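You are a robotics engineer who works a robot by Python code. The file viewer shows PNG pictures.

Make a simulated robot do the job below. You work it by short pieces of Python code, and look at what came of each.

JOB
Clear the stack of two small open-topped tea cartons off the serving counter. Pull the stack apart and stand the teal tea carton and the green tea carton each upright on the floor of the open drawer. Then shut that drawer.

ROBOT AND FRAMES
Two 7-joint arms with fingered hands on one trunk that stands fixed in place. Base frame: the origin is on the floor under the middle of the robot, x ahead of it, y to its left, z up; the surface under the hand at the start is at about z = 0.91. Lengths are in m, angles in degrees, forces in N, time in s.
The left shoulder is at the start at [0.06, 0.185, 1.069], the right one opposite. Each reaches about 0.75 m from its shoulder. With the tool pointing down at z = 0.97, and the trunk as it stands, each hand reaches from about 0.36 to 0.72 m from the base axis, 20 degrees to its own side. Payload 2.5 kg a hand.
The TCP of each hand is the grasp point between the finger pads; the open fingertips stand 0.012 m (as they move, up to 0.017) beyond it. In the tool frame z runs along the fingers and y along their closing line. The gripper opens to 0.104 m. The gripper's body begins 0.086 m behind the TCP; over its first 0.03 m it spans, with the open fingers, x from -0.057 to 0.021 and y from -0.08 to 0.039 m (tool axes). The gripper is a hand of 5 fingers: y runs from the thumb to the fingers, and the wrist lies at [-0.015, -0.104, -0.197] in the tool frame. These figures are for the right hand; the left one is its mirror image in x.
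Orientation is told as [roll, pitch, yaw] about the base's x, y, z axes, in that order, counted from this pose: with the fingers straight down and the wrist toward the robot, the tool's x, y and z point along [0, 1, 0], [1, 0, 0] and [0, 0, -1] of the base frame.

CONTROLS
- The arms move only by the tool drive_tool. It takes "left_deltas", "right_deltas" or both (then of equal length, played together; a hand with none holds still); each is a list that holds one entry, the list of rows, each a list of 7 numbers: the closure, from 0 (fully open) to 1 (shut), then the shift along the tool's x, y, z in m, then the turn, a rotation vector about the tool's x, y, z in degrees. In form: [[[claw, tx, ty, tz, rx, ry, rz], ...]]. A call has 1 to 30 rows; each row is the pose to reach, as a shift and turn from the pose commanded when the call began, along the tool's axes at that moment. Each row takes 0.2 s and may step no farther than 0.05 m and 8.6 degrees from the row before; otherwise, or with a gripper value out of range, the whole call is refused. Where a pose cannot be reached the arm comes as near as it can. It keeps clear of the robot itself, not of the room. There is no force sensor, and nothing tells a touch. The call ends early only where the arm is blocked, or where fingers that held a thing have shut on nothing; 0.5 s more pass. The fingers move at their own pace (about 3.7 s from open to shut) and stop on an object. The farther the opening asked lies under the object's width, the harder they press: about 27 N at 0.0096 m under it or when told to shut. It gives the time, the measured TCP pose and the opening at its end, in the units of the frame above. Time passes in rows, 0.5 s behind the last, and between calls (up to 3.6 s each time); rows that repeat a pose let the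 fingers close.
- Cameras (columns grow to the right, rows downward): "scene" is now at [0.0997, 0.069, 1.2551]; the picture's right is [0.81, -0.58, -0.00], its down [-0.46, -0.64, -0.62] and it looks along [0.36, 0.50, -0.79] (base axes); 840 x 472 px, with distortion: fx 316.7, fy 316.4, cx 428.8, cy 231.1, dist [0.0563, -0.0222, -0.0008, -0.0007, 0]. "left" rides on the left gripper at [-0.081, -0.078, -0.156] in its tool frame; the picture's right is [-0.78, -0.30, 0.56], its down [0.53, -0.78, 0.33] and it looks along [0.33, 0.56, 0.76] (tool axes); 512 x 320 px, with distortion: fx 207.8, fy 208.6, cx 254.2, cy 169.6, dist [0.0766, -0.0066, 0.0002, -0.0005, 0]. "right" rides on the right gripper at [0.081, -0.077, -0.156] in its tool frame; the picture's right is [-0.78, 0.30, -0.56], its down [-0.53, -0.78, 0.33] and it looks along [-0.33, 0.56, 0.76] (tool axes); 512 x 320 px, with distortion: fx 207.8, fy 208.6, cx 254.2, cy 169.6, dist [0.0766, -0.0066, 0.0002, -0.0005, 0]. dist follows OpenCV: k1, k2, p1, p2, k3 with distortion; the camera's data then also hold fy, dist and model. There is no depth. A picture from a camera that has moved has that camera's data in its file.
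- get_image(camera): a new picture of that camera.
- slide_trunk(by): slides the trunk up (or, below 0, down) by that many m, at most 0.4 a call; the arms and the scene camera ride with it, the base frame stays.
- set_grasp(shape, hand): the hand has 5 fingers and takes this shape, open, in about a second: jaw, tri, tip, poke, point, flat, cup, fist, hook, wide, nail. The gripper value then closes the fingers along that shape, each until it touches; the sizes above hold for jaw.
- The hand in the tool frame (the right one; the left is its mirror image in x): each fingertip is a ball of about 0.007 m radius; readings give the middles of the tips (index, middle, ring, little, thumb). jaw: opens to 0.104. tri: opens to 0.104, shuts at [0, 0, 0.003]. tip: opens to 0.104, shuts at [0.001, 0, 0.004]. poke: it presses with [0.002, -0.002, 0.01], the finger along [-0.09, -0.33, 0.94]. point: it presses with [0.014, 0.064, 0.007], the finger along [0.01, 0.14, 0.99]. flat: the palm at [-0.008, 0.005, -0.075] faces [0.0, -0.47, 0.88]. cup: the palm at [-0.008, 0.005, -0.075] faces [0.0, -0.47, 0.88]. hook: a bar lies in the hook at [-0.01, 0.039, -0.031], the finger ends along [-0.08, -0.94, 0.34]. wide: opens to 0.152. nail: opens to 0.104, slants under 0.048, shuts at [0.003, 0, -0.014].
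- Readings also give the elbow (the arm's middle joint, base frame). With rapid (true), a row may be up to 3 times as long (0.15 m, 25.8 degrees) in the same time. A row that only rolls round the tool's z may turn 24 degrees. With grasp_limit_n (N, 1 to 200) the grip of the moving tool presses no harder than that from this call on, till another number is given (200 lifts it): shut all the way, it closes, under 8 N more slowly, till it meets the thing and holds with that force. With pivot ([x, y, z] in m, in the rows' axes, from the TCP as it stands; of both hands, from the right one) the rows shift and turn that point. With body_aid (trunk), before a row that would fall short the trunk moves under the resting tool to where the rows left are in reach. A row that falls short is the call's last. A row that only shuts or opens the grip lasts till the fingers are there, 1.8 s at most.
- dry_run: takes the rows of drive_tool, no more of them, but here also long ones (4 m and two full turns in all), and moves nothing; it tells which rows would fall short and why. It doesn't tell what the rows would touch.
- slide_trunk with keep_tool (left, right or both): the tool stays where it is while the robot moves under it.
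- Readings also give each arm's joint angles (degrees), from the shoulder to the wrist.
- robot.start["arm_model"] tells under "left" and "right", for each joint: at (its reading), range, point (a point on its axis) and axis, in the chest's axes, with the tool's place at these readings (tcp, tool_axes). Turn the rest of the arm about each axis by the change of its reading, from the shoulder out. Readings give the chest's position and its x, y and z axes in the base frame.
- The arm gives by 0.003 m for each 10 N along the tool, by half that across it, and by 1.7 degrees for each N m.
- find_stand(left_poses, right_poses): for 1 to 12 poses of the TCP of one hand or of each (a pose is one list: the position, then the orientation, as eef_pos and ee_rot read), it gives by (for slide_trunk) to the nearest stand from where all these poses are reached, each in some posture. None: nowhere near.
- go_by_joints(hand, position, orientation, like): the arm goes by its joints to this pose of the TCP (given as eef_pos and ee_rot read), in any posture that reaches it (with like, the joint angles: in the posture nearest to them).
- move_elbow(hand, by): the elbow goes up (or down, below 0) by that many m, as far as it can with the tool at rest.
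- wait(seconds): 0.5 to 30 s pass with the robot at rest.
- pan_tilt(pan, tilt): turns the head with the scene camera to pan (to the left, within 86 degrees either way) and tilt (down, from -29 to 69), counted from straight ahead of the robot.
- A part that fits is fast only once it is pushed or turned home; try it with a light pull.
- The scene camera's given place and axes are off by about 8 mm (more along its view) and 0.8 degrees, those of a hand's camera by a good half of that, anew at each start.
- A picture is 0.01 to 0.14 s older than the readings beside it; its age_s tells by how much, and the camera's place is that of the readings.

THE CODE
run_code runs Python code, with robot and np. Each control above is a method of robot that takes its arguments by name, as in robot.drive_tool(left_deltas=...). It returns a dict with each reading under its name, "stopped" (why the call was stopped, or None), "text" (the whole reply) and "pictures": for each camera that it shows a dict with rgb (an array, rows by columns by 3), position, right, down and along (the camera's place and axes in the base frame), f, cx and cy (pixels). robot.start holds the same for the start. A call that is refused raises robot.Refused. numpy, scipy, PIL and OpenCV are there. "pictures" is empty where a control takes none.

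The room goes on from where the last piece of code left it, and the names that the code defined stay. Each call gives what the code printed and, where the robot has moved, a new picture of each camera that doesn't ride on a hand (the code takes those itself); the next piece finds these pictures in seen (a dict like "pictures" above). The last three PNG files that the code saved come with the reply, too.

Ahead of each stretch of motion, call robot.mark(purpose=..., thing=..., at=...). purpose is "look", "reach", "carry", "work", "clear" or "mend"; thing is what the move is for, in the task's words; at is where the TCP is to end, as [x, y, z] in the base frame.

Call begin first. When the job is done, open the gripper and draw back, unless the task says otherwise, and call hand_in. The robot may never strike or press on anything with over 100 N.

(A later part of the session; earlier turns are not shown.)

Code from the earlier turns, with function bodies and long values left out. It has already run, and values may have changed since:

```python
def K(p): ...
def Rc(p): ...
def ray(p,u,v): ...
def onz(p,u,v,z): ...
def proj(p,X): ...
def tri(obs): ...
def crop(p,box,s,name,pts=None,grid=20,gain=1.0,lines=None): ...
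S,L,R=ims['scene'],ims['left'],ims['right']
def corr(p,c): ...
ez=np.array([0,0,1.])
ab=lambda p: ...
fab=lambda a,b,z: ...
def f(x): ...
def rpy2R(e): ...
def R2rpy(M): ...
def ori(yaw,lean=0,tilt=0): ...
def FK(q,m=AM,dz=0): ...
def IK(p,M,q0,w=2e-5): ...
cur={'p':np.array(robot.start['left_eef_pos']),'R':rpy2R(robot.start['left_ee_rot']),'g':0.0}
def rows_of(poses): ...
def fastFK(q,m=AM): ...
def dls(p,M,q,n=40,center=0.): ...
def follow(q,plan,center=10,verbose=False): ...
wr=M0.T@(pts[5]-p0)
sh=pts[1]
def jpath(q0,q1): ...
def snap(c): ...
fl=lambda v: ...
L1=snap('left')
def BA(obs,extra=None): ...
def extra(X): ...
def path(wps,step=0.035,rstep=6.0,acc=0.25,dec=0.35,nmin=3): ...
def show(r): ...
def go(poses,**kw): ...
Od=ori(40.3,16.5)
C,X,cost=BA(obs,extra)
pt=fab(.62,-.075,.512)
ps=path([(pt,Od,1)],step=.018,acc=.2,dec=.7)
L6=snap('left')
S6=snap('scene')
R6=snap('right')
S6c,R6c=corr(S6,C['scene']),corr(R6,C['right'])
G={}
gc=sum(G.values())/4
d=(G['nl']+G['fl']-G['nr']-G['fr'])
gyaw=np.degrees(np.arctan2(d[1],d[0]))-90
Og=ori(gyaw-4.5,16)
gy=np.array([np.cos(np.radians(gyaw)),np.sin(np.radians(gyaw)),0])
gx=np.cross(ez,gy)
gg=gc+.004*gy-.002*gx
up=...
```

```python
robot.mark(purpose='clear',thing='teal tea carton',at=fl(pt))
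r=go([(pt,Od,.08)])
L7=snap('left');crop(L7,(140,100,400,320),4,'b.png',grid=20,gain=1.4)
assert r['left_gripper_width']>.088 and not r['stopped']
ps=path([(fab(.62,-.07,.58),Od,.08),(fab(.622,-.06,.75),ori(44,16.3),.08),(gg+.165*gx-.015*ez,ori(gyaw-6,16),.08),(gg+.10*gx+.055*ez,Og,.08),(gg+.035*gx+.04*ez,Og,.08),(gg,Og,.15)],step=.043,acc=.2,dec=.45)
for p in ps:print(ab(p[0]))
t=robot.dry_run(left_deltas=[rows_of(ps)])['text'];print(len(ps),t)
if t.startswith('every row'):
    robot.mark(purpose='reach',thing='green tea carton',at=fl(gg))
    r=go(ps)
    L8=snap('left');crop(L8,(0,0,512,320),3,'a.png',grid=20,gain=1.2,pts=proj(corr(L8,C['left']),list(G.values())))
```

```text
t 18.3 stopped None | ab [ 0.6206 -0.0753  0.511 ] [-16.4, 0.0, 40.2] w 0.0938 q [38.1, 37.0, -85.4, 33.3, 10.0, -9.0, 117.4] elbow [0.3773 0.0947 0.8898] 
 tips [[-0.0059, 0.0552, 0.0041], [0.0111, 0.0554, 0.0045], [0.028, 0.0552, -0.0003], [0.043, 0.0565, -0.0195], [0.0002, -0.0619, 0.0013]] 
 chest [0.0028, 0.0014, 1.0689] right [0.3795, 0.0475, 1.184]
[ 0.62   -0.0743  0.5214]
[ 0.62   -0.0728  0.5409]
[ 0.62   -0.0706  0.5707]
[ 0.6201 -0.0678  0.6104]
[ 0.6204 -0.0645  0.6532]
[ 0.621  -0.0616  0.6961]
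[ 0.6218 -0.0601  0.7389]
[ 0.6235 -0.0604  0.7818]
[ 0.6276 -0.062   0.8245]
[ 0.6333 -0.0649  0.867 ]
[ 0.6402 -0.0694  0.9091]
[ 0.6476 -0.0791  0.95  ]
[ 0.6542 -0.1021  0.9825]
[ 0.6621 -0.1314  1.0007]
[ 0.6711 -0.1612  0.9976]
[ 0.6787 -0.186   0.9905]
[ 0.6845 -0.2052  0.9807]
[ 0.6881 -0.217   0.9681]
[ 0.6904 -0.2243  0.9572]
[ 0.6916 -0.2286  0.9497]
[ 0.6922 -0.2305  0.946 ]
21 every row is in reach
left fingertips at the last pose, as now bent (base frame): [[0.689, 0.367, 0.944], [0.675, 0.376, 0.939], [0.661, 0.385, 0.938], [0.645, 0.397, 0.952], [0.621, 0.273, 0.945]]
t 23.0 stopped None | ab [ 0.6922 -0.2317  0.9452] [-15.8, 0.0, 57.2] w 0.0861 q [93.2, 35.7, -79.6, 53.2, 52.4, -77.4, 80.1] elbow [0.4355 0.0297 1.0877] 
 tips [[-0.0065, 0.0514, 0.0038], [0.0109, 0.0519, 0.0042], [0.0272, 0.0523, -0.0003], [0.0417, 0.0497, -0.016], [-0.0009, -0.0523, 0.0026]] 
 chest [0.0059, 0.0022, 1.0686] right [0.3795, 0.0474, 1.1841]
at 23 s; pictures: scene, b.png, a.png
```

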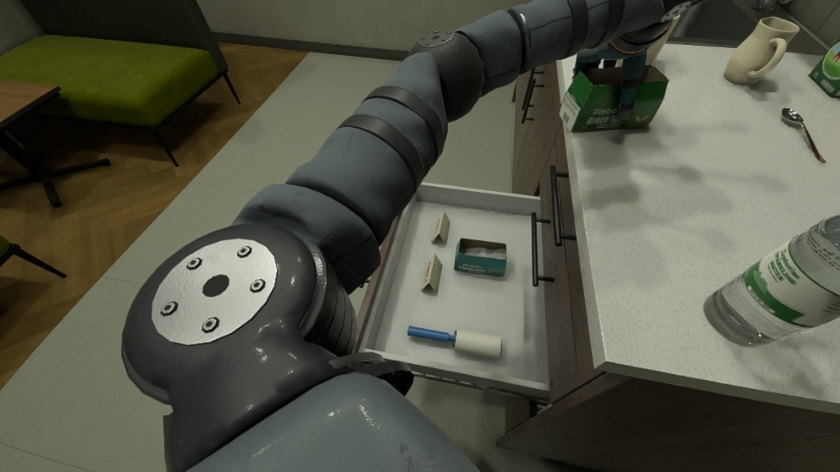

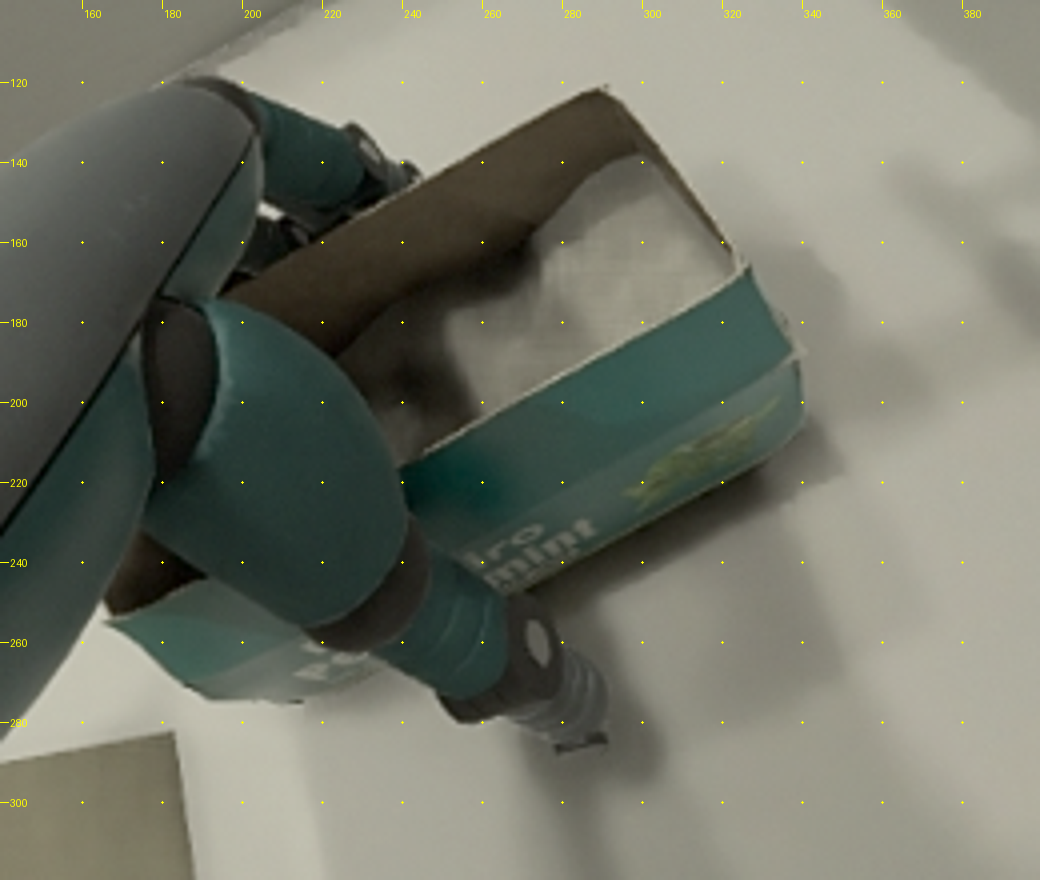

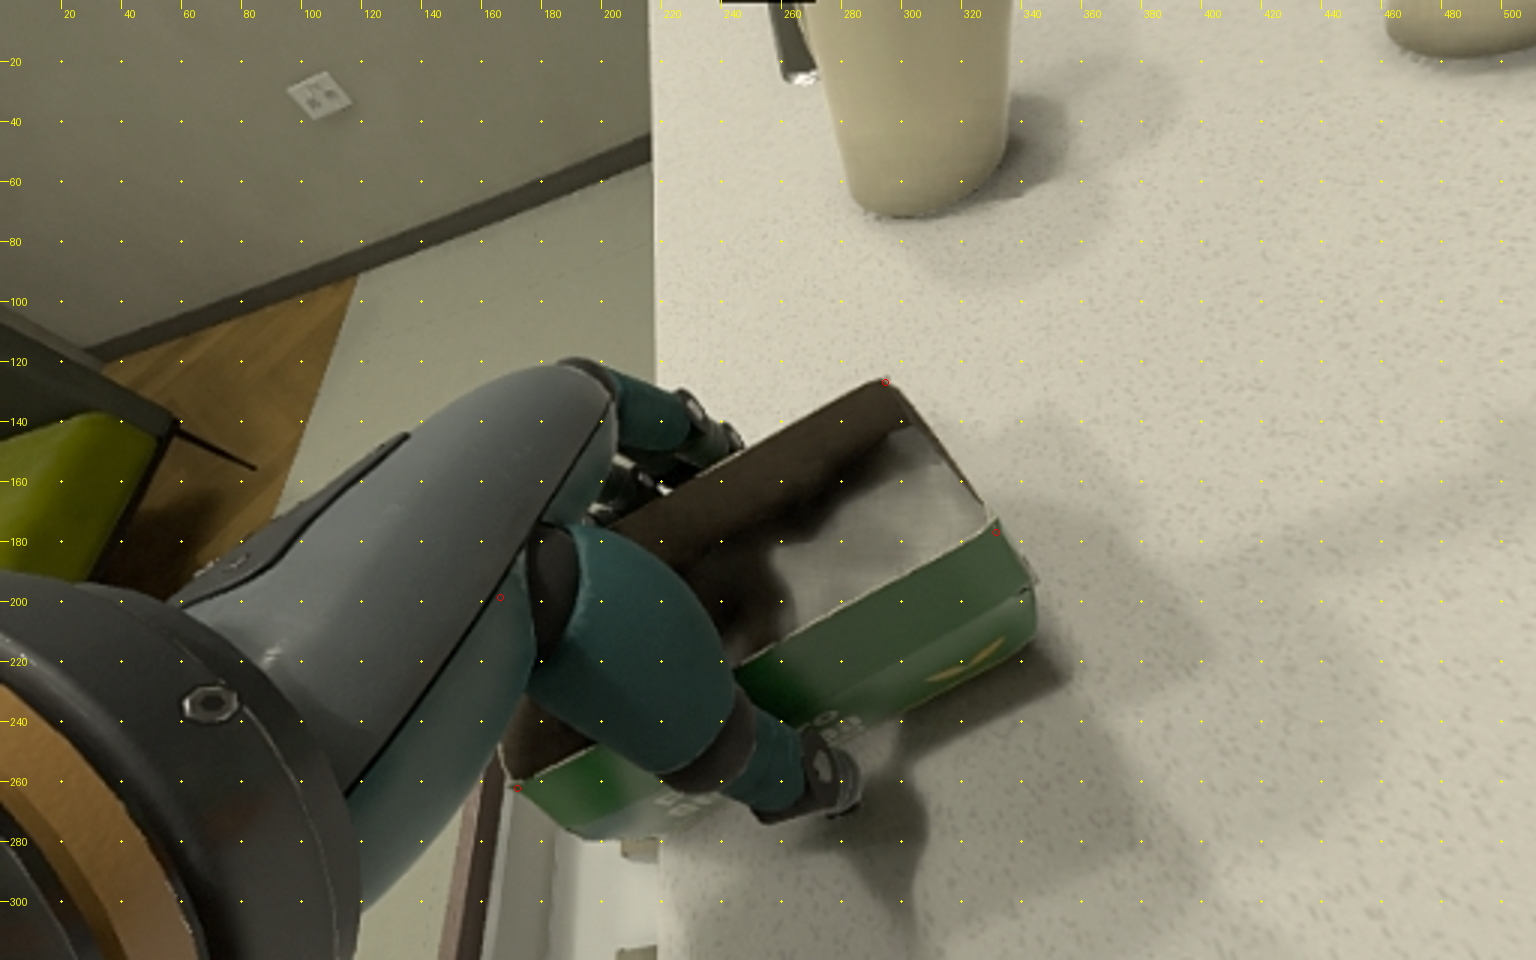

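```python
robot.mark(purpose='reach',thing='green tea carton',at=fl(gg))
r=go([(gg,Og,1.0)],grasp_limit_n=9)
L9=snap('left');S9=snap('scene');R9=snap('right')
crop(L9,(140,100,380,300),4,'a.png',grid=20,gain=1.4)
crop(S9,(400,220,550,370),7,'b.png',grid=10,gain=1.4)
S9c=corr(S9,C['scene'])
for u,v,z in [(454,268,.475),(502,277,.475),(458,328,.505),(501,336,.505)]:print(ab(onz(S9c,u,v,z)))
```

```text
t 25.1 stopped None | ab [ 0.6926 -0.23    0.9455] [-15.8, 0.0, 57.2] w 0.0616 q [93.1, 35.8, -79.6, 53.1, 52.3, -77.3, 80.1] elbow [0.4353 0.0278 1.0844] 
 tips [[-0.0055, 0.0332, 0.0043], [0.0112, 0.0317, 0.004], [0.0275, 0.0301, 0.0012], [0.0422, 0.0423, -0.0121], [0.0, -0.0438, 0.0032]] 
 chest [0.0058, 0.0021, 1.0686] right [0.3797, 0.0472, 1.1841]
[ 0.5938 -0.0036  0.475 ]
[ 0.5893 -0.1368  0.475 ]
[ 0.4137 -0.0352  0.505 ]
[ 0.4134 -0.1359  0.505 ]
at 25 s; pictures: scene, a.png, b.png
```

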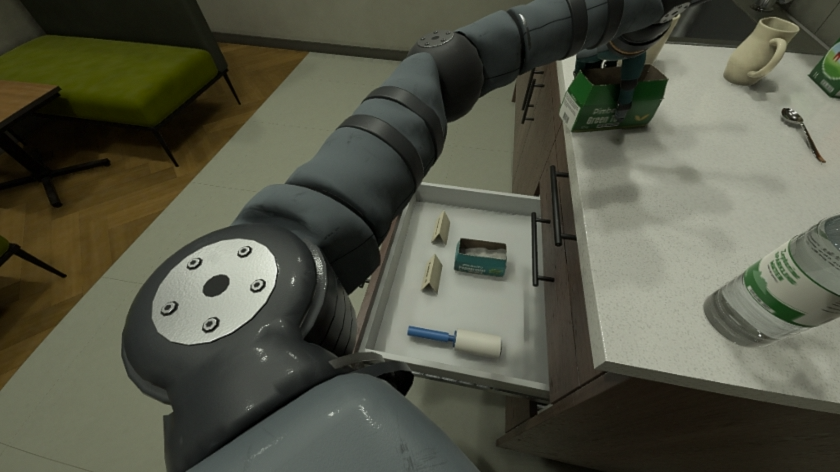

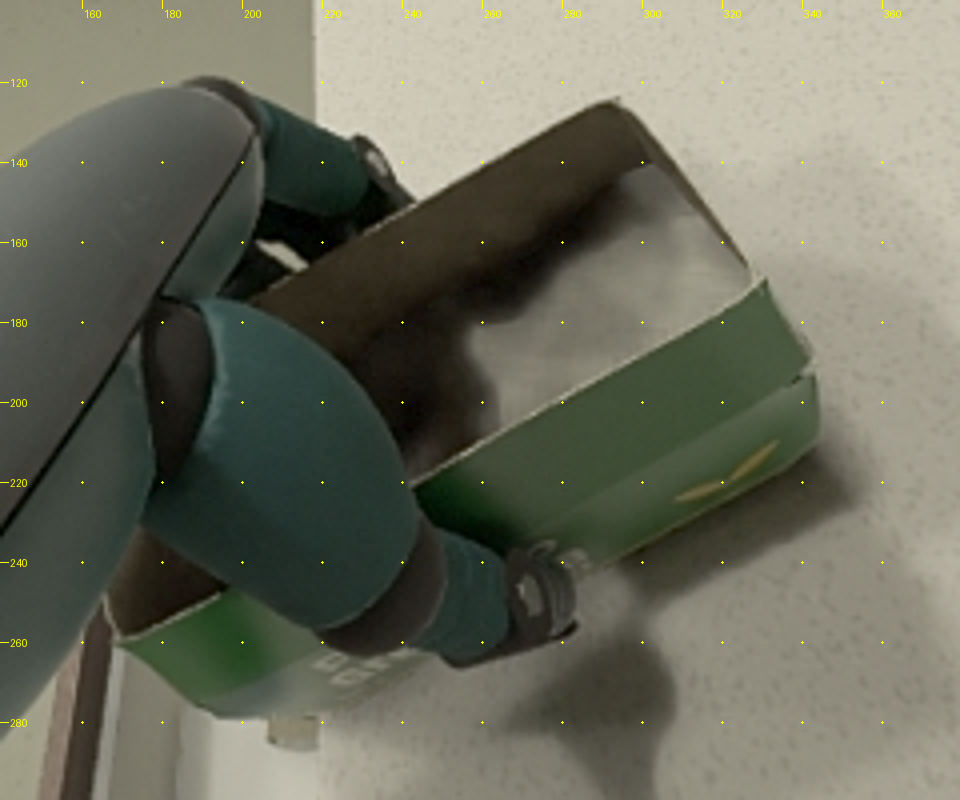

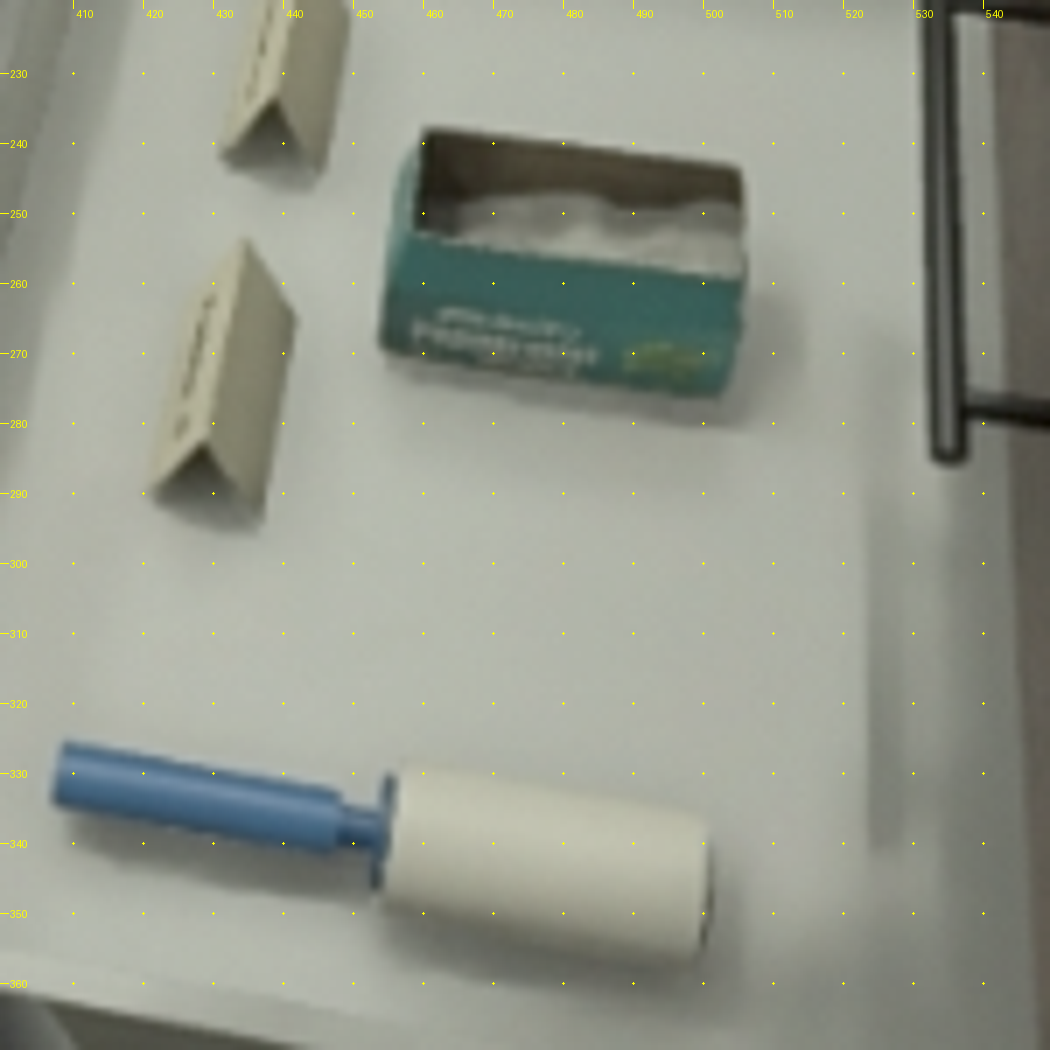

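```python
Od2=ori(40.3,16)
pg=fab(.503,-.074,.513)
ps=path([(gg+.004*gx+.025*ez,Og,1),(fab(.655,-.15,.985),ori(52,16),1),(fab(.60,-.065,.96),ori(45,16),1),(fab(.545,-.048,.82),Od2,1),(fab(.507,-.055,.67),Od2,1),(fab(.503,-.072,.565),Od2,1)],step=.04,acc=.28,dec=.28)
for p in ps:print(ab(p[0]))
t=robot.dry_run(left_deltas=[rows_of(ps+[(pg,Od2,1)])])['text'];print(len(ps),t)
if t.startswith('every row'):
    robot.mark(purpose='carry',thing='green tea carton',at=fl(pg))
    r=go(ps)
    L10=snap('left');S10=snap('scene');R10=snap('right')
    crop(L10,(0,0,512,320),3,'a.png',grid=20,gain=1.2)
    crop(S10,(380,200,580,380),6,'b.png',grid=10,gain=1.4)
    crop(R10,(0,100,160,280),6,'c.png',grid=10,gain=1.4)
```

```text
[ 0.6922 -0.2302  0.9522]
[ 0.6917 -0.2286  0.9651]
[ 0.6866 -0.2157  0.977 ]
[ 0.6758 -0.1919  0.9819]
[ 0.6614 -0.1621  0.9847]
[ 0.643  -0.1277  0.9833]
[ 0.6239 -0.0937  0.9757]
[ 0.6009 -0.0655  0.9608]
[ 0.5803 -0.0564  0.9285]
[ 0.5666 -0.0516  0.8915]
[ 0.555  -0.0489  0.8535]
[ 0.5436 -0.048   0.8155]
[ 0.5314 -0.0487  0.7776]
[ 0.5198 -0.0504  0.7396]
[ 0.5108 -0.0528  0.7009]
[ 0.5065 -0.0556  0.6623]
[ 0.5047 -0.0598  0.6293]
[ 0.5036 -0.0643  0.6032]
[ 0.5032 -0.0681  0.5838]
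[ 0.503  -0.0707  0.5711]
[ 0.503 -0.072  0.565]
21 every row is in reach
left fingertips at the last pose, as now bent (base frame): [[0.439, 0.318, 0.511], [0.427, 0.33, 0.506], [0.415, 0.341, 0.505], [0.413, 0.362, 0.513], [0.376, 0.273, 0.51]]
t 29.8 stopped None | ab [ 0.5026 -0.0704  0.5662] [-15.9, 0.1, 40.2] w 0.0604 q [45.5, 57.6, -105.0, 90.0, -4.9, -45.2, 143.6] elbow [0.406  0.1669 0.9549] 
 tips [[-0.0055, 0.0322, 0.004], [0.0103, 0.0308, 0.0043], [0.0284, 0.0307, -0.0002], [0.0422, 0.0423, -0.0121], [0.0, -0.0438, 0.0032]] 
 chest [0.0032, 0.002, 1.0696] right [0.3796, 0.0475, 1.184]
at 30 s; pictures: scene, a.png, b.png, c.png
```

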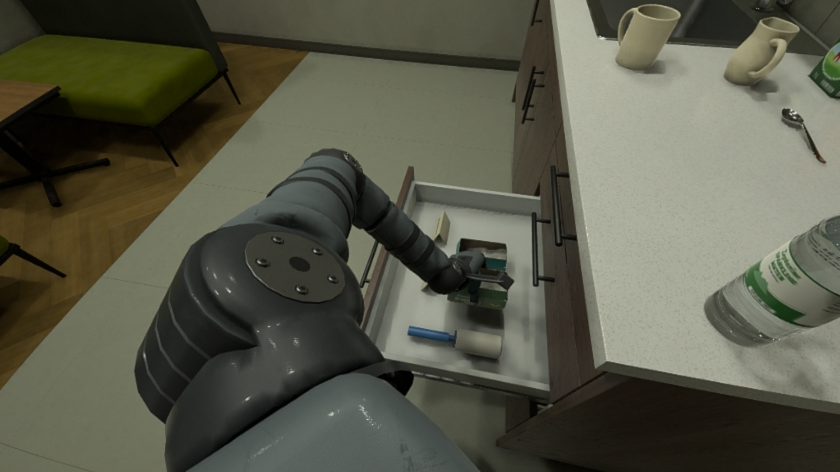

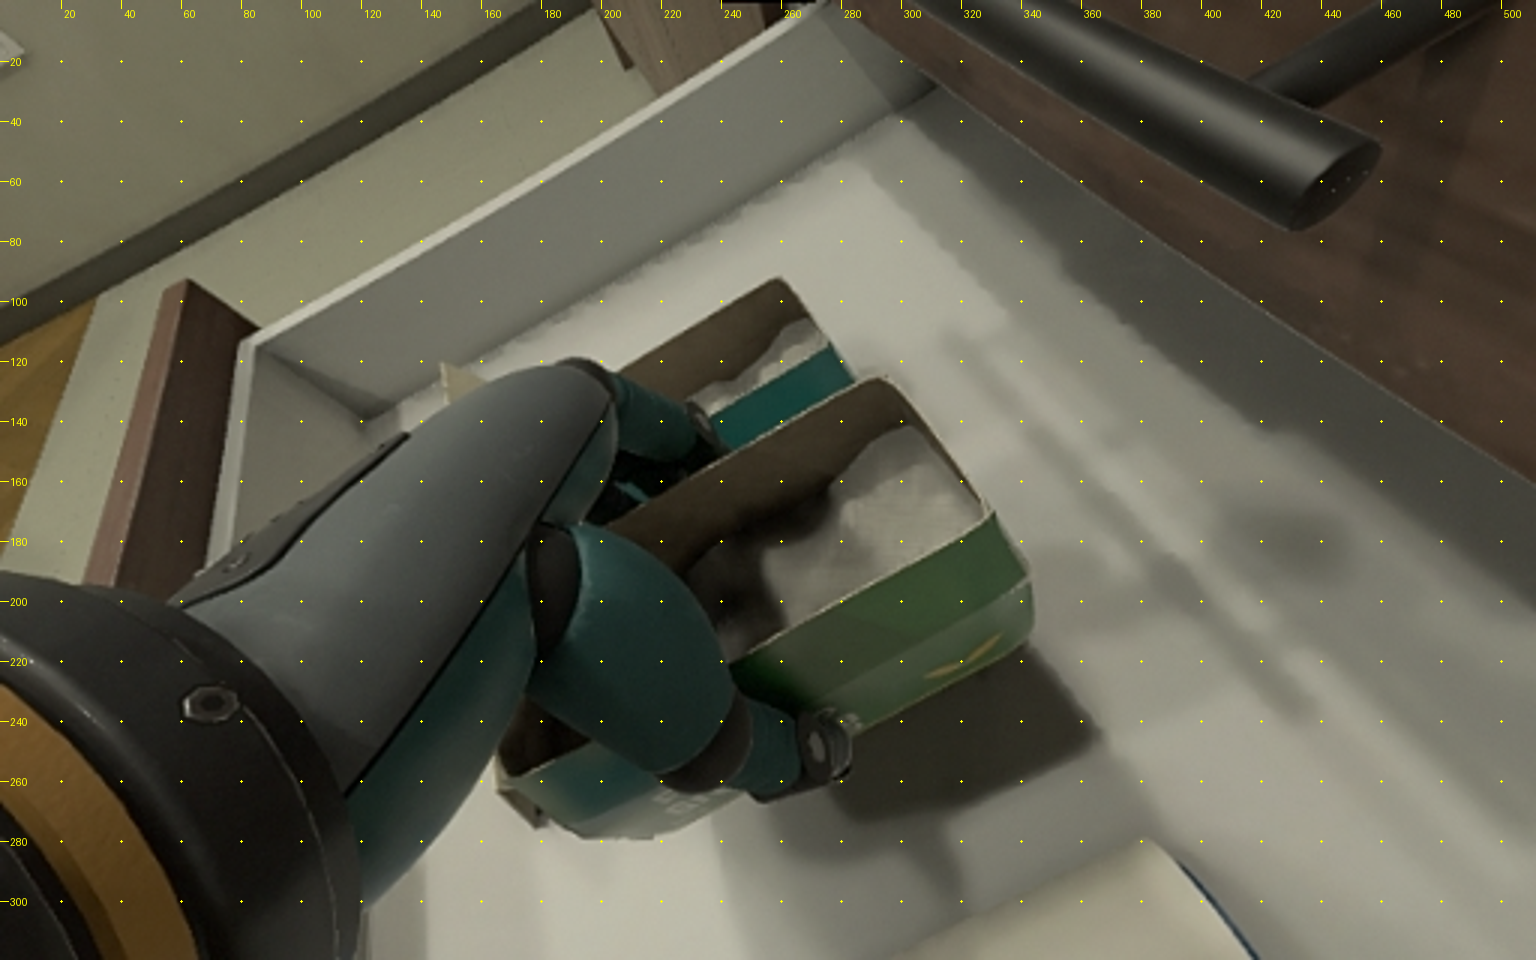

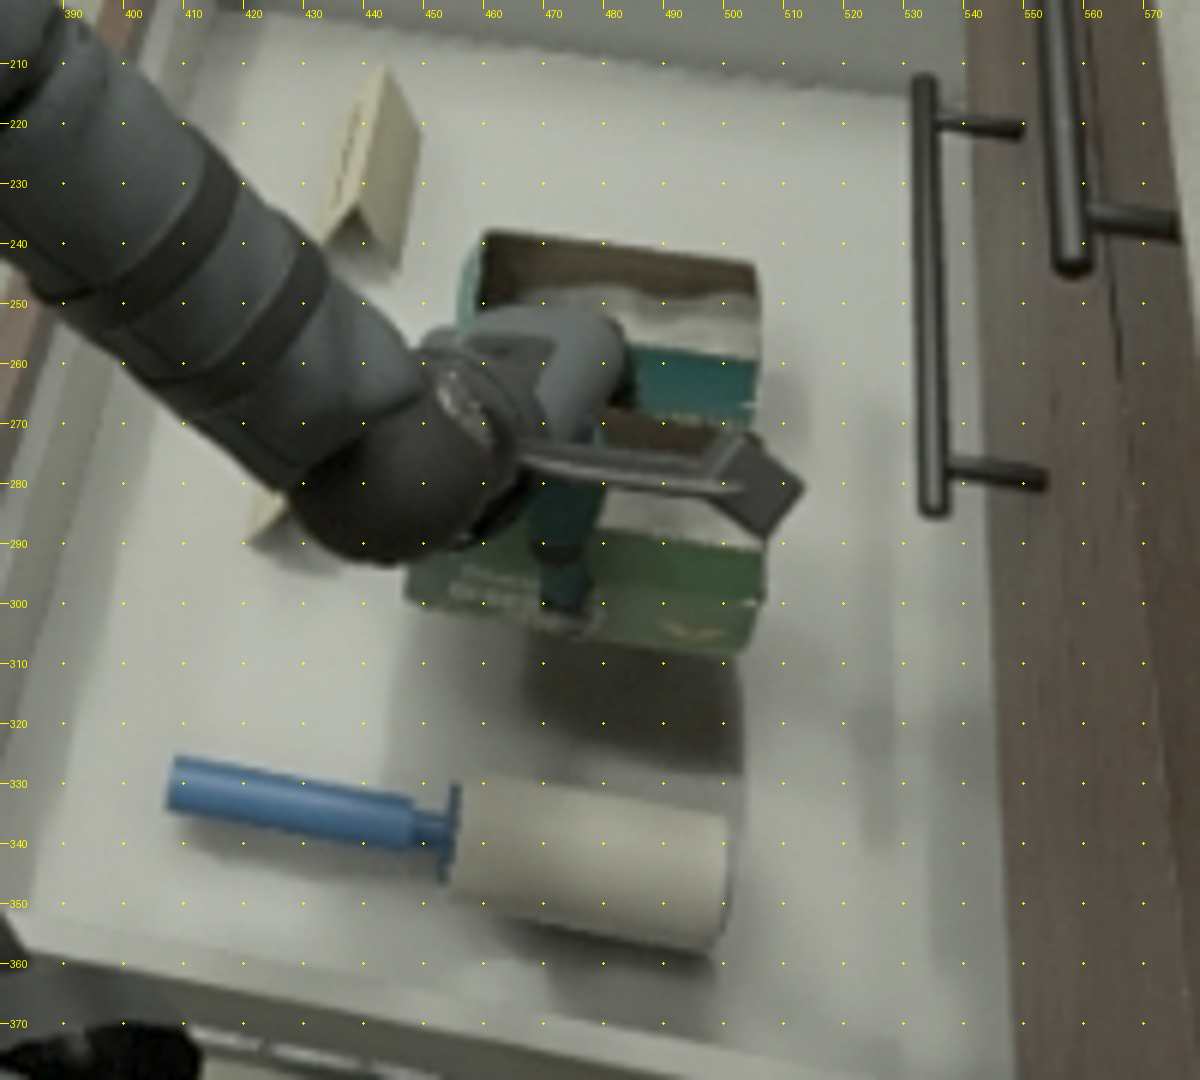

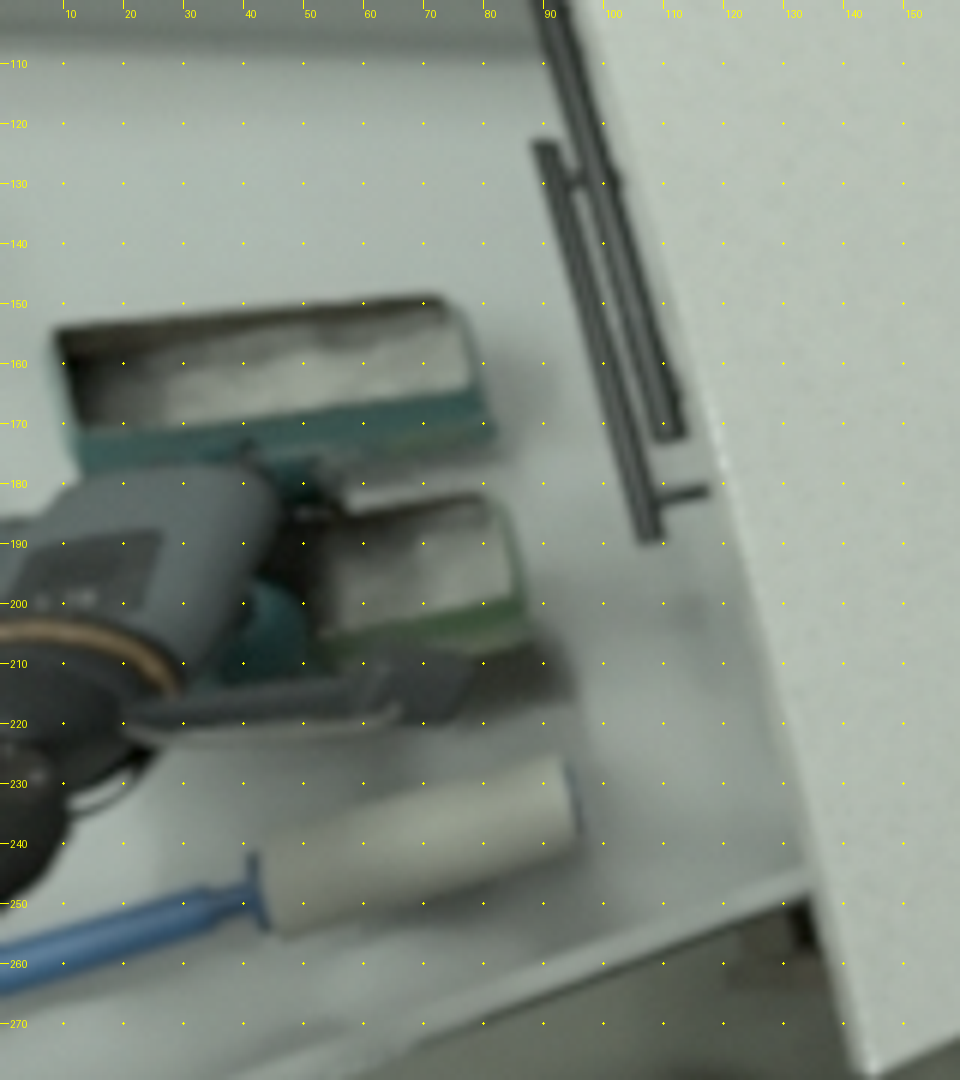

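```python
pg=fab(.503,-.074,.5125)
robot.mark(purpose='carry',thing='green tea carton',at=fl(pg))
ps=path([(pg,Od2,1)],step=.018,acc=.2,dec=.7);print([round(p[0][2],4) for p in ps])
r=go(ps)
L11=snap('left');S11=snap('scene')
crop(L11,(140,60,440,320),4,'a.png',grid=20,gain=1.4)
```

```text
[np.float64(0.5544), np.float64(0.537), np.float64(0.5237), np.float64(0.5156), np.float64(0.5125)]
t 31.3 stopped None | ab [ 0.5023 -0.075   0.5114] [-15.9, 0.0, 40.4] w 0.0604 q [39.7, 47.9, -104.7, 73.7, -10.8, -39.8, 151.3] elbow [0.3896 0.1359 0.9161] 
 tips [[-0.0055, 0.0322, 0.004], [0.0103, 0.0308, 0.0043], [0.0284, 0.0307, -0.0002], [0.0422, 0.0423, -0.0121], [0.0, -0.0438, 0.0032]] 
 chest [0.003, 0.0018, 1.0697] right [0.3795, 0.0474, 1.1841]
at 31 s; pictures: scene, a.png
```

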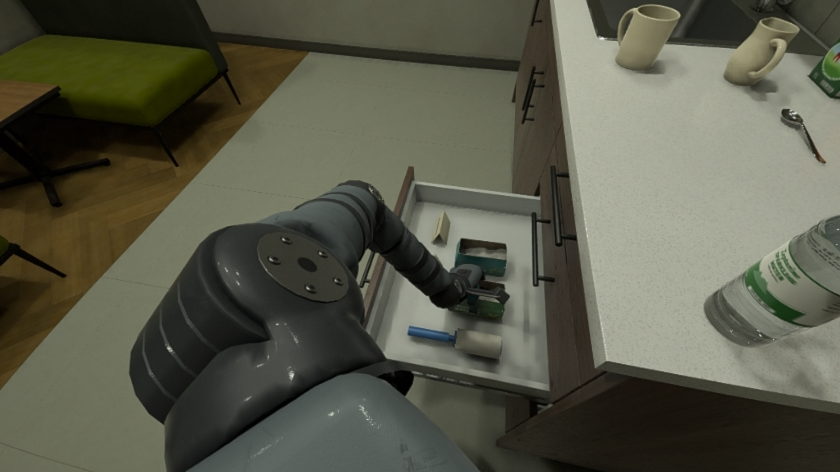

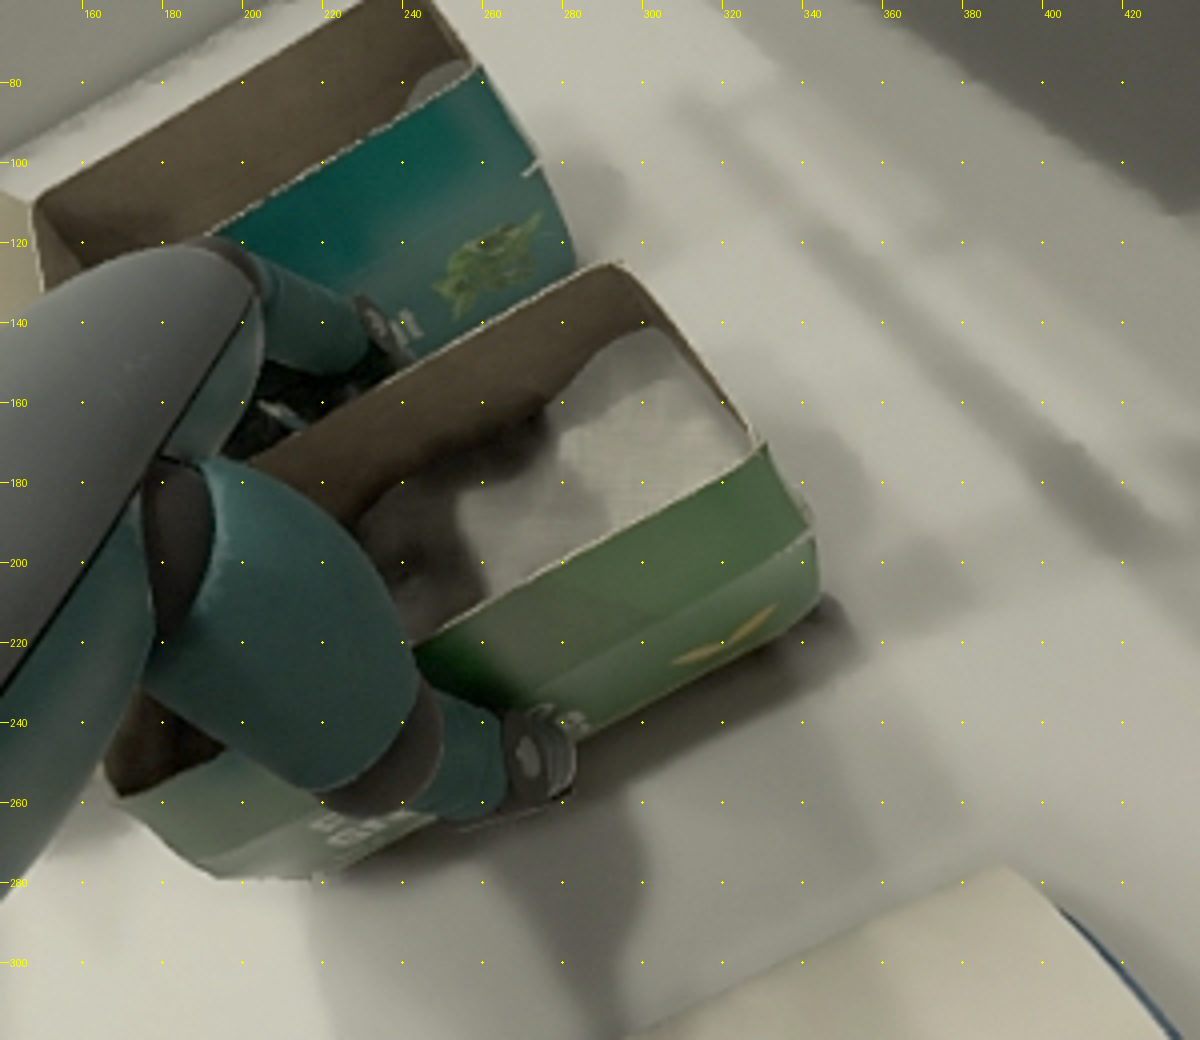

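```python
cl=lambda p:corr(p,C['left'])
x,e=tri([(cl(L7),326.3,166),(cl(L10),276.7,113.7),(cl(L11),259.5,75.5)]);print('teal rim',ab(x),e)
x,e=tri([(cl(L10),122.5,139),(corr(S,C['scene']),416,201)]);print('floor corner',ab(x),e)
for nm,p,uv in [('green on counter',L9,(331,169)),('green now',L11,(331,170))]: print(nm,p['position'])
# index finger outline in the tool frame
pT=np.array([.5209,.4319,1.1099]);RT=rpy2R([-14.9,.1,42.9])
def ontool(p,pT,RT,u,v,x0):
    o,d=ray(cl(p),u,v);o=RT.T@(o-pT);d=RT.T@d;return o+d*(x0-o[0])/d[0]
for nm,u,v,x0 in [('tip',246,151.8,-.0057),('dip',240,147,-.007),('pip',226,143,-.009),('mcp',193,134,-.012)]:print(nm,ontool(L1,pT,RT,u,v,x0))
def pushpose(a,bface,z,yaw,lean,tilt,tip=np.array([-.006,.052,.004])):
    M=ori(yaw,lean,tilt);return fab(a,bface+.007,z)-M@tip,M,.15
qn=np.array(r['left_joint angles'])
for yaw,lean,tilt in [(-25,-10,15),(-20,-10,15),(-20,-10,20),(-15,-5,18)]:
    pl=[(fab(.503,-.07,.60),Od2,.15),(fab(.45,.08,.67),ori(10,5,8),.15),pushpose(.40,.215,.65,yaw,lean,tilt),pushpose(.40,.21,.555,yaw,lean,tilt),pushpose(.40,.186,.555,yaw,lean,tilt),pushpose(.40,0,.555,-35,-5,tilt),pushpose(.40,-.216,.555,-45,0,tilt)]
    print(yaw,lean,tilt,[round(np.linalg.norm(p+M@wr-sh),3) for p,M,g in pl]);print(follow(qn,pl,center=3,verbose=(yaw==-20 and tilt==15)))
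    print(robot.dry_run(left_deltas=[rows_of(pl)])['text'])
```

```text
teal rim [ 0.5966 -0.1327  0.5557] [array([ 0.6, -0.7]), array([-0. ,  0.4]), array([-0.3, -0. ])]
floor corner [0.8251 0.1531 0.4787] [array([-0.1,  1.2]), array([ 0.5, -0.5])]
green on counter [0.6427 0.2413 1.1176]
green now [0.3735 0.2247 0.6828]
tip [-0.0057  0.0589  0.0034]
dip [-0.007   0.0575 -0.0093]
pip [-0.009   0.0443 -0.0372]
mcp [-0.012   0.0238 -0.0797]
-25 -10 15 [np.float64(0.374), np.float64(0.303), np.float64(0.438), np.float64(0.498), np.float64(0.483), np.float64(0.424), np.float64(0.446)]
(np.float64(0.022172003611954833), np.float64(0.0), np.float64(847.8026583772429))
every row is in reach
left fingertips at the last pose, as now bent (base frame): [[0.418, 0.147, 0.55], [0.429, 0.16, 0.549], [0.439, 0.173, 0.553], [0.455, 0.177, 0.568], [0.37, 0.204, 0.531]]
-20 -10 15 [np.float64(0.374), np.float64(0.303), np.float64(0.427), np.float64(0.488), np.float64(0.474), np.float64(0.424), np.float64(0.446)]
[ 0.503 -0.07   0.6  ] [  49.   63. -104.   98.   -0.  -47.  138.] 0.0001 elbow [0.4087 0.1818 0.9721]
[0.45 0.08 0.67] [  38.   98. -108.  119.  -51.  -34.  144.] 0.0001 elbow [0.3517 0.292  1.079 ]
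[0.3828 0.2708 0.6414] [  14.   84. -135.   80.  -94.  -84.  168.] 0.0001 elbow [0.359  0.2805 1.0231]
[0.3828 0.2658 0.5464] [  -0.   62. -126.   53.  -83.  -83.  172.] 0.0145 elbow [0.3266 0.261  0.9261]
[0.3828 0.2418 0.5464] [   3.   65. -122.   61.  -86.  -79.  171.] 0.0052 elbow [0.3368 0.2606 0.9374]
[0.3964 0.0586 0.5459] [  27.   69. -115.   81. -104.  -46.  163.] 0.0 elbow [0.3775 0.2331 0.9643]
[ 0.4058 -0.1577  0.5454] [  56.   44. -128.   73.  -99.  -27.  172.] 0.0068 elbow [0.4125 0.0998 0.9419]
(np.float64(0.014463998173755575), np.float64(0.0), np.float64(833.9472515323307))
every row is in reach
left fingertips at the last pose, as now bent (base frame): [[0.418, 0.147, 0.55], [0.429, 0.16, 0.549], [0.439, 0.173, 0.553], [0.455, 0.177, 0.568], [0.37, 0.204, 0.531]]
-20 -10 20 [np.float64(0.374), np.float64(0.303), np.float64(0.445), np.float64(0.508), np.float64(0.493), np.float64(0.442), np.float64(0.458)]
(np.float64(0.03532678015088899), np.float64(0.0), np.float64(895.4788911061379))
every row is in reach
left fingertips at the last pose, as now bent (base frame): [[0.418, 0.147, 0.548], [0.429, 0.16, 0.548], [0.44, 0.173, 0.551], [0.455, 0.178, 0.567], [0.371, 0.202, 0.523]]
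-15 -5 18 [np.float64(0.374), np.float64(0.303), np.float64(0.437), np.float64(0.499), np.float64(0.484), np.float64(0.435), np.float64(0.453)]
(np.float64(0.0446901578426452), np.float64(0.0), np.float64(872.6983460012004))
every row is in reach
left fingertips at the last pose, as now bent (base frame): [[0.418, 0.147, 0.549], [0.429, 0.16, 0.548], [0.439, 0.173, 0.552], [0.455, 0.178, 0.567], [0.371, 0.203, 0.526]]
at 31 s; pictures: scene
```

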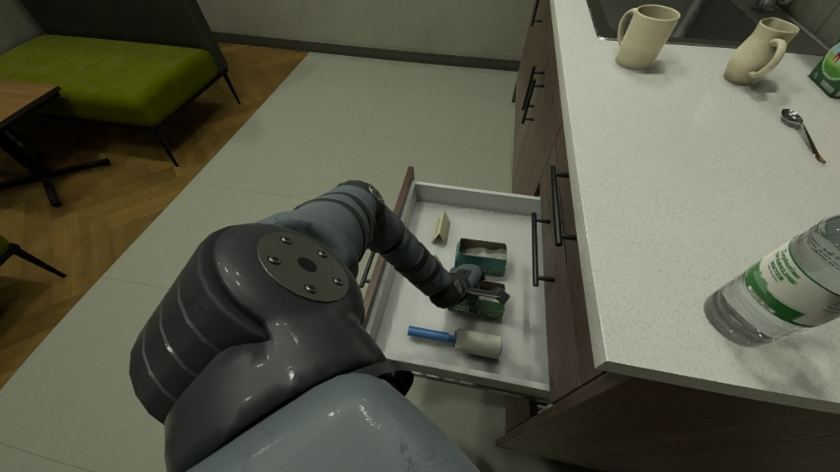

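```python
tipo=np.array([-.006,.058,.003])
def pp_(a,bf,z,yaw,lean,tilt):
    p,M,_=pushpose(a,bf,z,yaw,lean,tilt,tipo);return p,M,0.
for yaw,lean,tilt,yend in [(-25,0,3,-42),(-30,-10,3,-42),(-25,-10,0,-42),(-35,-15,3,-42),(-30,-15,5,-42)]:
    pl=[(fab(.503,-.07,.60),Od2,.15),(fab(.45,.08,.66),ori(10,5,2),.1),pp_(.40,.215,.63,yaw,lean,tilt),pp_(.40,.21,.553,yaw,lean,tilt),pp_(.40,.186,.55,yaw,lean,tilt),pp_(.40,0,.55,(yaw+yend)/2,lean,tilt),pp_(.40,-.216,.55,yend,lean,tilt)]
    print(yaw,lean,tilt,np.round([np.linalg.norm(p+M@wr-sh) for p,M,g in pl],3));follow(qn,pl,center=5,verbose=True)
    print(robot.dry_run(left_deltas=[rows_of(pl)])['text'][:60])
```

```text
-25 0 3 [0.374 0.308 0.433 0.477 0.465 0.4   0.423]
[ 0.503 -0.07   0.6  ] [  47.   63. -102.   98.   -0.  -47.  137.] 0.0001 elbow [0.4074 0.1834 0.9705]
[0.45 0.08 0.66] [  37.   97. -104.  117.  -37.  -27.  133.] 0.0001 elbow [0.3547 0.2895 1.0765]
[0.3856 0.2786 0.63  ] [ -26.   91.  -83.   79. -116.  -62.  172.] 0.0446 elbow [0.3611 0.2832 1.0543]
[0.3856 0.2736 0.553 ] [  12.   72. -128.   59. -104.  -66.  172.] 0.0518 elbow [0.3566 0.2619 0.9694]
[0.3856 0.2496 0.55  ] [  28.   70. -147.   65.  -96.  -67.  172.] 0.0429 elbow [0.3727 0.2419 0.9676]
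[0.3941 0.0651 0.55  ] [  49.   72. -134.   90.  -96.  -31.  163.] 0.0239 elbow [0.3968 0.2221 0.9937]
[ 0.4027 -0.1507  0.55  ] [  58.   47. -122.   82.  -50.   -9.  125.] 0.0001 elbow [0.4184 0.106  0.9546]
left hand would fall short: row 3, 4, 5, 6 (row 3: joint 7 a
-30 -10 3 [0.374 0.308 0.42  0.466 0.454 0.385 0.404]
[ 0.503 -0.07   0.6  ] [  47.   63. -102.   98.   -0.  -47.  137.] 0.0001 elbow [0.4074 0.1834 0.9705]
[0.45 0.08 0.66] [  37.   97. -104.  117.  -37.  -27.  133.] 0.0001 elbow [0.3547 0.2895 1.0765]
[0.39   0.2795 0.631 ] [  18.   92. -127.   83. -110.  -61.  168.] 0.0001 elbow [0.3571 0.2872 1.058 ]
[0.39   0.2745 0.554 ] [  11.   73. -127.   64.  -98.  -66.  170.] 0.0001 elbow [0.3558 0.2647 0.9731]
[0.39   0.2505 0.551 ] [  12.   75. -123.   70.  -99.  -61.  166.] 0.0 elbow [0.3591 0.2652 0.9806]
[0.396  0.0652 0.551 ] [  24.   75. -104.   95.  -84.  -29.  135.] 0.0001 elbow [0.3757 0.249  0.9865]
[ 0.4021 -0.1507  0.551 ] [  48.   49. -109.   88.  -20.  -21.   80.] 0.0 elbow [0.4064 0.1271 0.9358]
every row is in reach
left fingertips at the last pose, as n
-25 -10 0 [0.374 0.308 0.4   0.447 0.434 0.372 0.401]
[ 0.503 -0.07   0.6  ] [  47.   63. -102.   98.   -0.  -47.  137.] 0.0001 elbow [0.4074 0.1834 0.9705]
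[0.45 0.08 0.66] [  37.   97. -104.  117.  -37.  -27.  133.] 0.0001 elbow [0.3547 0.2895 1.0765]
[0.385  0.2783 0.634 ] [  20.   96. -126.   90. -106.  -55.  165.] 0.0001 elbow [0.3534 0.2908 1.0732]
[0.385  0.2733 0.557 ] [  14.   76. -127.   73.  -94.  -61.  166.] 0.0001 elbow [0.3606 0.2674 0.9887]
[0.385  0.2493 0.554 ] [  14.   78. -122.   78.  -94.  -56.  162.] 0.0 elbow [0.3621 0.2682 0.9942]
[0.3935 0.0649 0.554 ] [  25.   76. -104.   99.  -70.  -27.  122.] 0.0001 elbow [0.3764 0.25   0.9904]
[ 0.4021 -0.1508  0.554 ] [  52.   48. -111.   90.   -8.  -22.   71.] 0.0001 elbow [0.411  0.1189 0.9421]
every row is in reach
left fingertips at the last pose, as n
-35 -15 3 [0.374 0.308 0.421 0.467 0.455 0.382 0.398]
[ 0.503 -0.07   0.6  ] [  47.   63. -102.   98.   -0.  -47.  137.] 0.0001 elbow [0.4074 0.1834 0.9705]
[0.45 0.08 0.66] [  37.   97. -104.  117.  -37.  -27.  133.] 0.0001 elbow [0.3547 0.2895 1.0765]
[0.3946 0.2801 0.6314] [  16.   91. -126.   83. -108.  -64.  160.] 0.0001 elbow [0.3577 0.2865 1.0549]
[0.3946 0.2751 0.5544] [   9.   73. -125.   64.  -97.  -68.  163.] 0.0001 elbow [0.3539 0.2655 0.9708]
[0.3946 0.2511 0.5514] [  10.   74. -121.   69.  -99.  -62.  159.] 0.0 elbow [0.3574 0.2657 0.9782]
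[0.3982 0.0653 0.5514] [  22.   75. -103.   96.  -79.  -32.  125.] 0.0001 elbow [0.3738 0.2498 0.9834]
[ 0.4018 -0.1507  0.5514] [  43.   49. -103.   91.  -19.  -27.   72.] 0.0001 elbow [0.3981 0.1347 0.9243]
every row is in reach
left fingertips at the last pose, as n
-30 -15 5 [0.374 0.308 0.419 0.466 0.454 0.384 0.4  ]
[ 0.503 -0.07   0.6  ] [  47.   63. -102.   98.   -0.  -47.  137.] 0.0001 elbow [0.4074 0.1834 0.9705]
[0.45 0.08 0.66] [  37.   97. -104.  117.  -37.  -27.  133.] 0.0001 elbow [0.3547 0.2895 1.0765]
[0.3896 0.2794 0.6294] [  16.   89. -129.   83. -102.  -68.  159.] 0.0001 elbow [0.3585 0.2849 1.046 ]
[0.3896 0.2744 0.5524] [   8.   71. -127.   64.  -91.  -71.  163.] 0.0001 elbow [0.3509 0.2636 0.9623]
[0.3896 0.2504 0.5494] [   9.   72. -123.   70.  -93.  -66.  159.] 0.0 elbow [0.3548 0.2641 0.9699]
[0.3957 0.0652 0.5494] [  22.   74. -105.   95.  -79.  -36.  127.] 0.0 elbow [0.3733 0.2476 0.9782]
[ 0.4018 -0.1506  0.5494] [  41.   49. -101.   90.  -26.  -26.   78.] 0.0 elbow [0.3949 0.139  0.9208]
every row is in reach
left fingertips at the last pose, as n
at 31 s; pictures: scene
```

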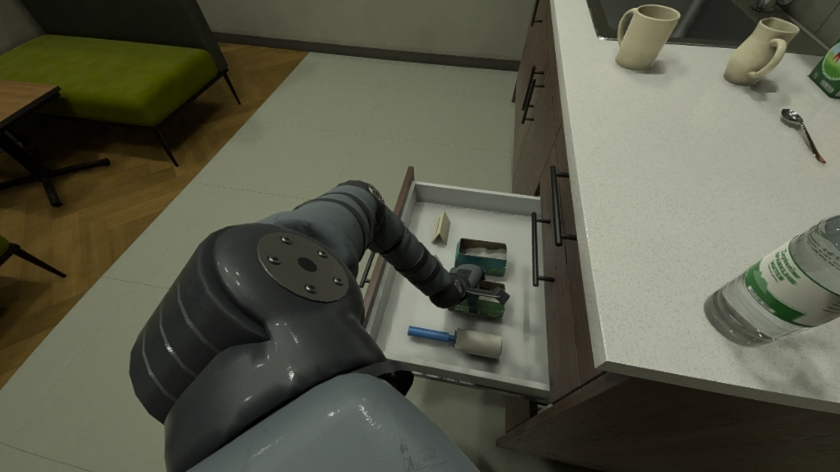

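```python
PY,PL,PT=-37,-20,5
PA,PZ=.405,.546
g0=cur['g'];cur['g']=.15
ps=path([(fab(.503,-.07,.595),Od2,.15),(fab(.455,.07,.655),ori(8,1,2),.05),pp_(PA,.195,.635,PY+3,PL+1,PT),pp_(PA,.215,.59,PY,PL,PT),pp_(PA,.205,PZ,PY,PL,PT)],step=.04,rstep=7.5,acc=.25,dec=.3)
cur['g']=g0
tp=np.array(robot.start['left_fingertips'])
for p,M,g in ps:print(ab(p),round(g,2),'index',ab(p+M@tp[0]),'thumb',ab(p+M@tp[4]))
t=robot.dry_run(left_deltas=[rows_of(ps+[pp_(PA,b,PZ,PY,PL,PT) for b in (.1,0,-.1,-.22)])])['text'];print(len(ps),t)
if t.startswith('every row'):
    robot.mark(purpose='clear',thing='green tea carton',at=fl(pg))
    r=go([(pg,Od2,.15)])
    L12=snap('left');crop(L12,(140,60,440,320),4,'b.png',grid=20,gain=1.4)
    assert r['left_gripper_width']>.08 and not r['stopped']
    robot.mark(purpose='reach',thing='open drawer',at=fl(ps[-1][0]))
    r=go(ps)
    L13=snap('left');S13=snap('scene');R13=snap('right')
    crop(L13,(0,0,512,320),3,'a.png',grid=20,gain=1.3)
    crop(S13,(330,160,590,400),5,'c.png',grid=20,gain=1.3)
```

```text
[ 0.503  -0.074   0.5193] 0.15 index [ 0.5603 -0.0849  0.5178] thumb [ 0.4443 -0.0697  0.5181]
[ 0.503  -0.0738  0.5334] 0.15 index [ 0.5603 -0.0847  0.5319] thumb [ 0.4443 -0.0695  0.5323]
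[ 0.503  -0.0731  0.555 ] 0.15 index [ 0.5603 -0.084   0.5534] thumb [ 0.4443 -0.0688  0.5538]
[ 0.503  -0.0713  0.5838] 0.15 index [ 0.5603 -0.0822  0.5823] thumb [ 0.4443 -0.067   0.5826]
[ 0.499  -0.0567  0.6149] 0.14 index [ 0.5558 -0.0702  0.6136] thumb [ 0.4405 -0.0497  0.6135]
[ 0.4891 -0.0283  0.632 ] 0.12 index [ 0.544  -0.0481  0.6311] thumb [ 0.4319 -0.0146  0.6299]
[ 0.4792 -0.0005  0.6426] 0.09 index [ 0.5315 -0.0264  0.6417] thumb [0.424  0.0198 0.64  ]
[0.4694 0.0275 0.65  ] 0.07 index [ 0.5184 -0.0042  0.649 ] thumb [0.4169 0.0541 0.6471]
[0.4596 0.056  0.6543] 0.06 index [0.5047 0.019  0.6532] thumb [0.4106 0.0886 0.6512]
[0.4498 0.0856 0.6549] 0.04 index [0.4905 0.0437 0.654 ] thumb [0.405  0.1236 0.6513]
[0.4397 0.1146 0.6542] 0.03 index [0.4754 0.0684 0.6537] thumb [0.3996 0.1576 0.6498]
[0.4295 0.1434 0.6528] 0.02 index [0.4597 0.0935 0.6528] thumb [0.3948 0.1907 0.6476]
[0.4195 0.1722 0.6506] 0.02 index [0.4439 0.1192 0.651 ] thumb [0.3906 0.2232 0.6448]
[0.41   0.2017 0.6474] 0.01 index [0.4284 0.1463 0.6479] thumb [0.3873 0.2557 0.6411]
[0.4018 0.2329 0.6422] 0.0 index [0.4138 0.1758 0.6426] thumb [0.3857 0.2892 0.6358]
[0.3986 0.2652 0.6305] 0.0 index [0.4048 0.2071 0.6306] thumb [0.3884 0.3229 0.6242]
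[0.4008 0.2781 0.6035] 0.0 index [0.4052 0.2199 0.6036] thumb [0.3925 0.3361 0.5972]
[0.4013 0.2799 0.5796] 0.0 index [0.4053 0.2216 0.5797] thumb [0.3933 0.3379 0.5734]
[0.4013 0.2767 0.562 ] 0.0 index [0.4053 0.2185 0.5621] thumb [0.3933 0.3347 0.5557]
[0.4013 0.2727 0.5509] 0.0 index [0.4053 0.2145 0.551 ] thumb [0.3933 0.3307 0.5446]
[0.4013 0.2703 0.5458] 0.0 index [0.4053 0.212  0.5459] thumb [0.3933 0.3283 0.5395]
21 every row is in reach
left fingertips at the last pose, as now bent (base frame): [[0.417, 0.15, 0.543], [0.426, 0.164, 0.548], [0.433, 0.176, 0.558], [0.447, 0.177, 0.575], [0.36, 0.2, 0.539]]
t 33.7 stopped None | ab [ 0.5029 -0.0736  0.5109] [-15.9, 0.1, 40.3] w 0.0855 q [39.8, 47.8, -104.7, 73.4, -10.6, -39.5, 151.1] elbow [0.3896 0.1359 0.9161] 
 tips [[-0.0062, 0.0444, 0.0053], [0.0105, 0.0466, 0.004], [0.0287, 0.0435, 0.0006], [0.0422, 0.0478, -0.0148], [-0.0011, -0.0502, 0.0042]] 
 chest [0.0029, 0.0015, 1.0697] right [0.3795, 0.0473, 1.184]
t 38.3 stopped None | ab [0.4003 0.2709 0.5466] [19.8, -4.8, -36.9] w 0.0981 q [3.3, 69.3, -120.0, 59.9, -94.9, -70.9, 157.7] elbow [0.3463 0.2662 0.9542] 
 tips [[-0.006, 0.0572, 0.0031], [0.0104, 0.0577, 0.0042], [0.0284, 0.0587, 0.0003], [0.0426, 0.0552, -0.0178], [-0.0004, -0.06, 0.0024]] 
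 chest [0.0017, 0.0025, 1.0684] right [0.3795, 0.0475, 1.184]
at 38 s; pictures: scene, b.png, a.png, c.png
```

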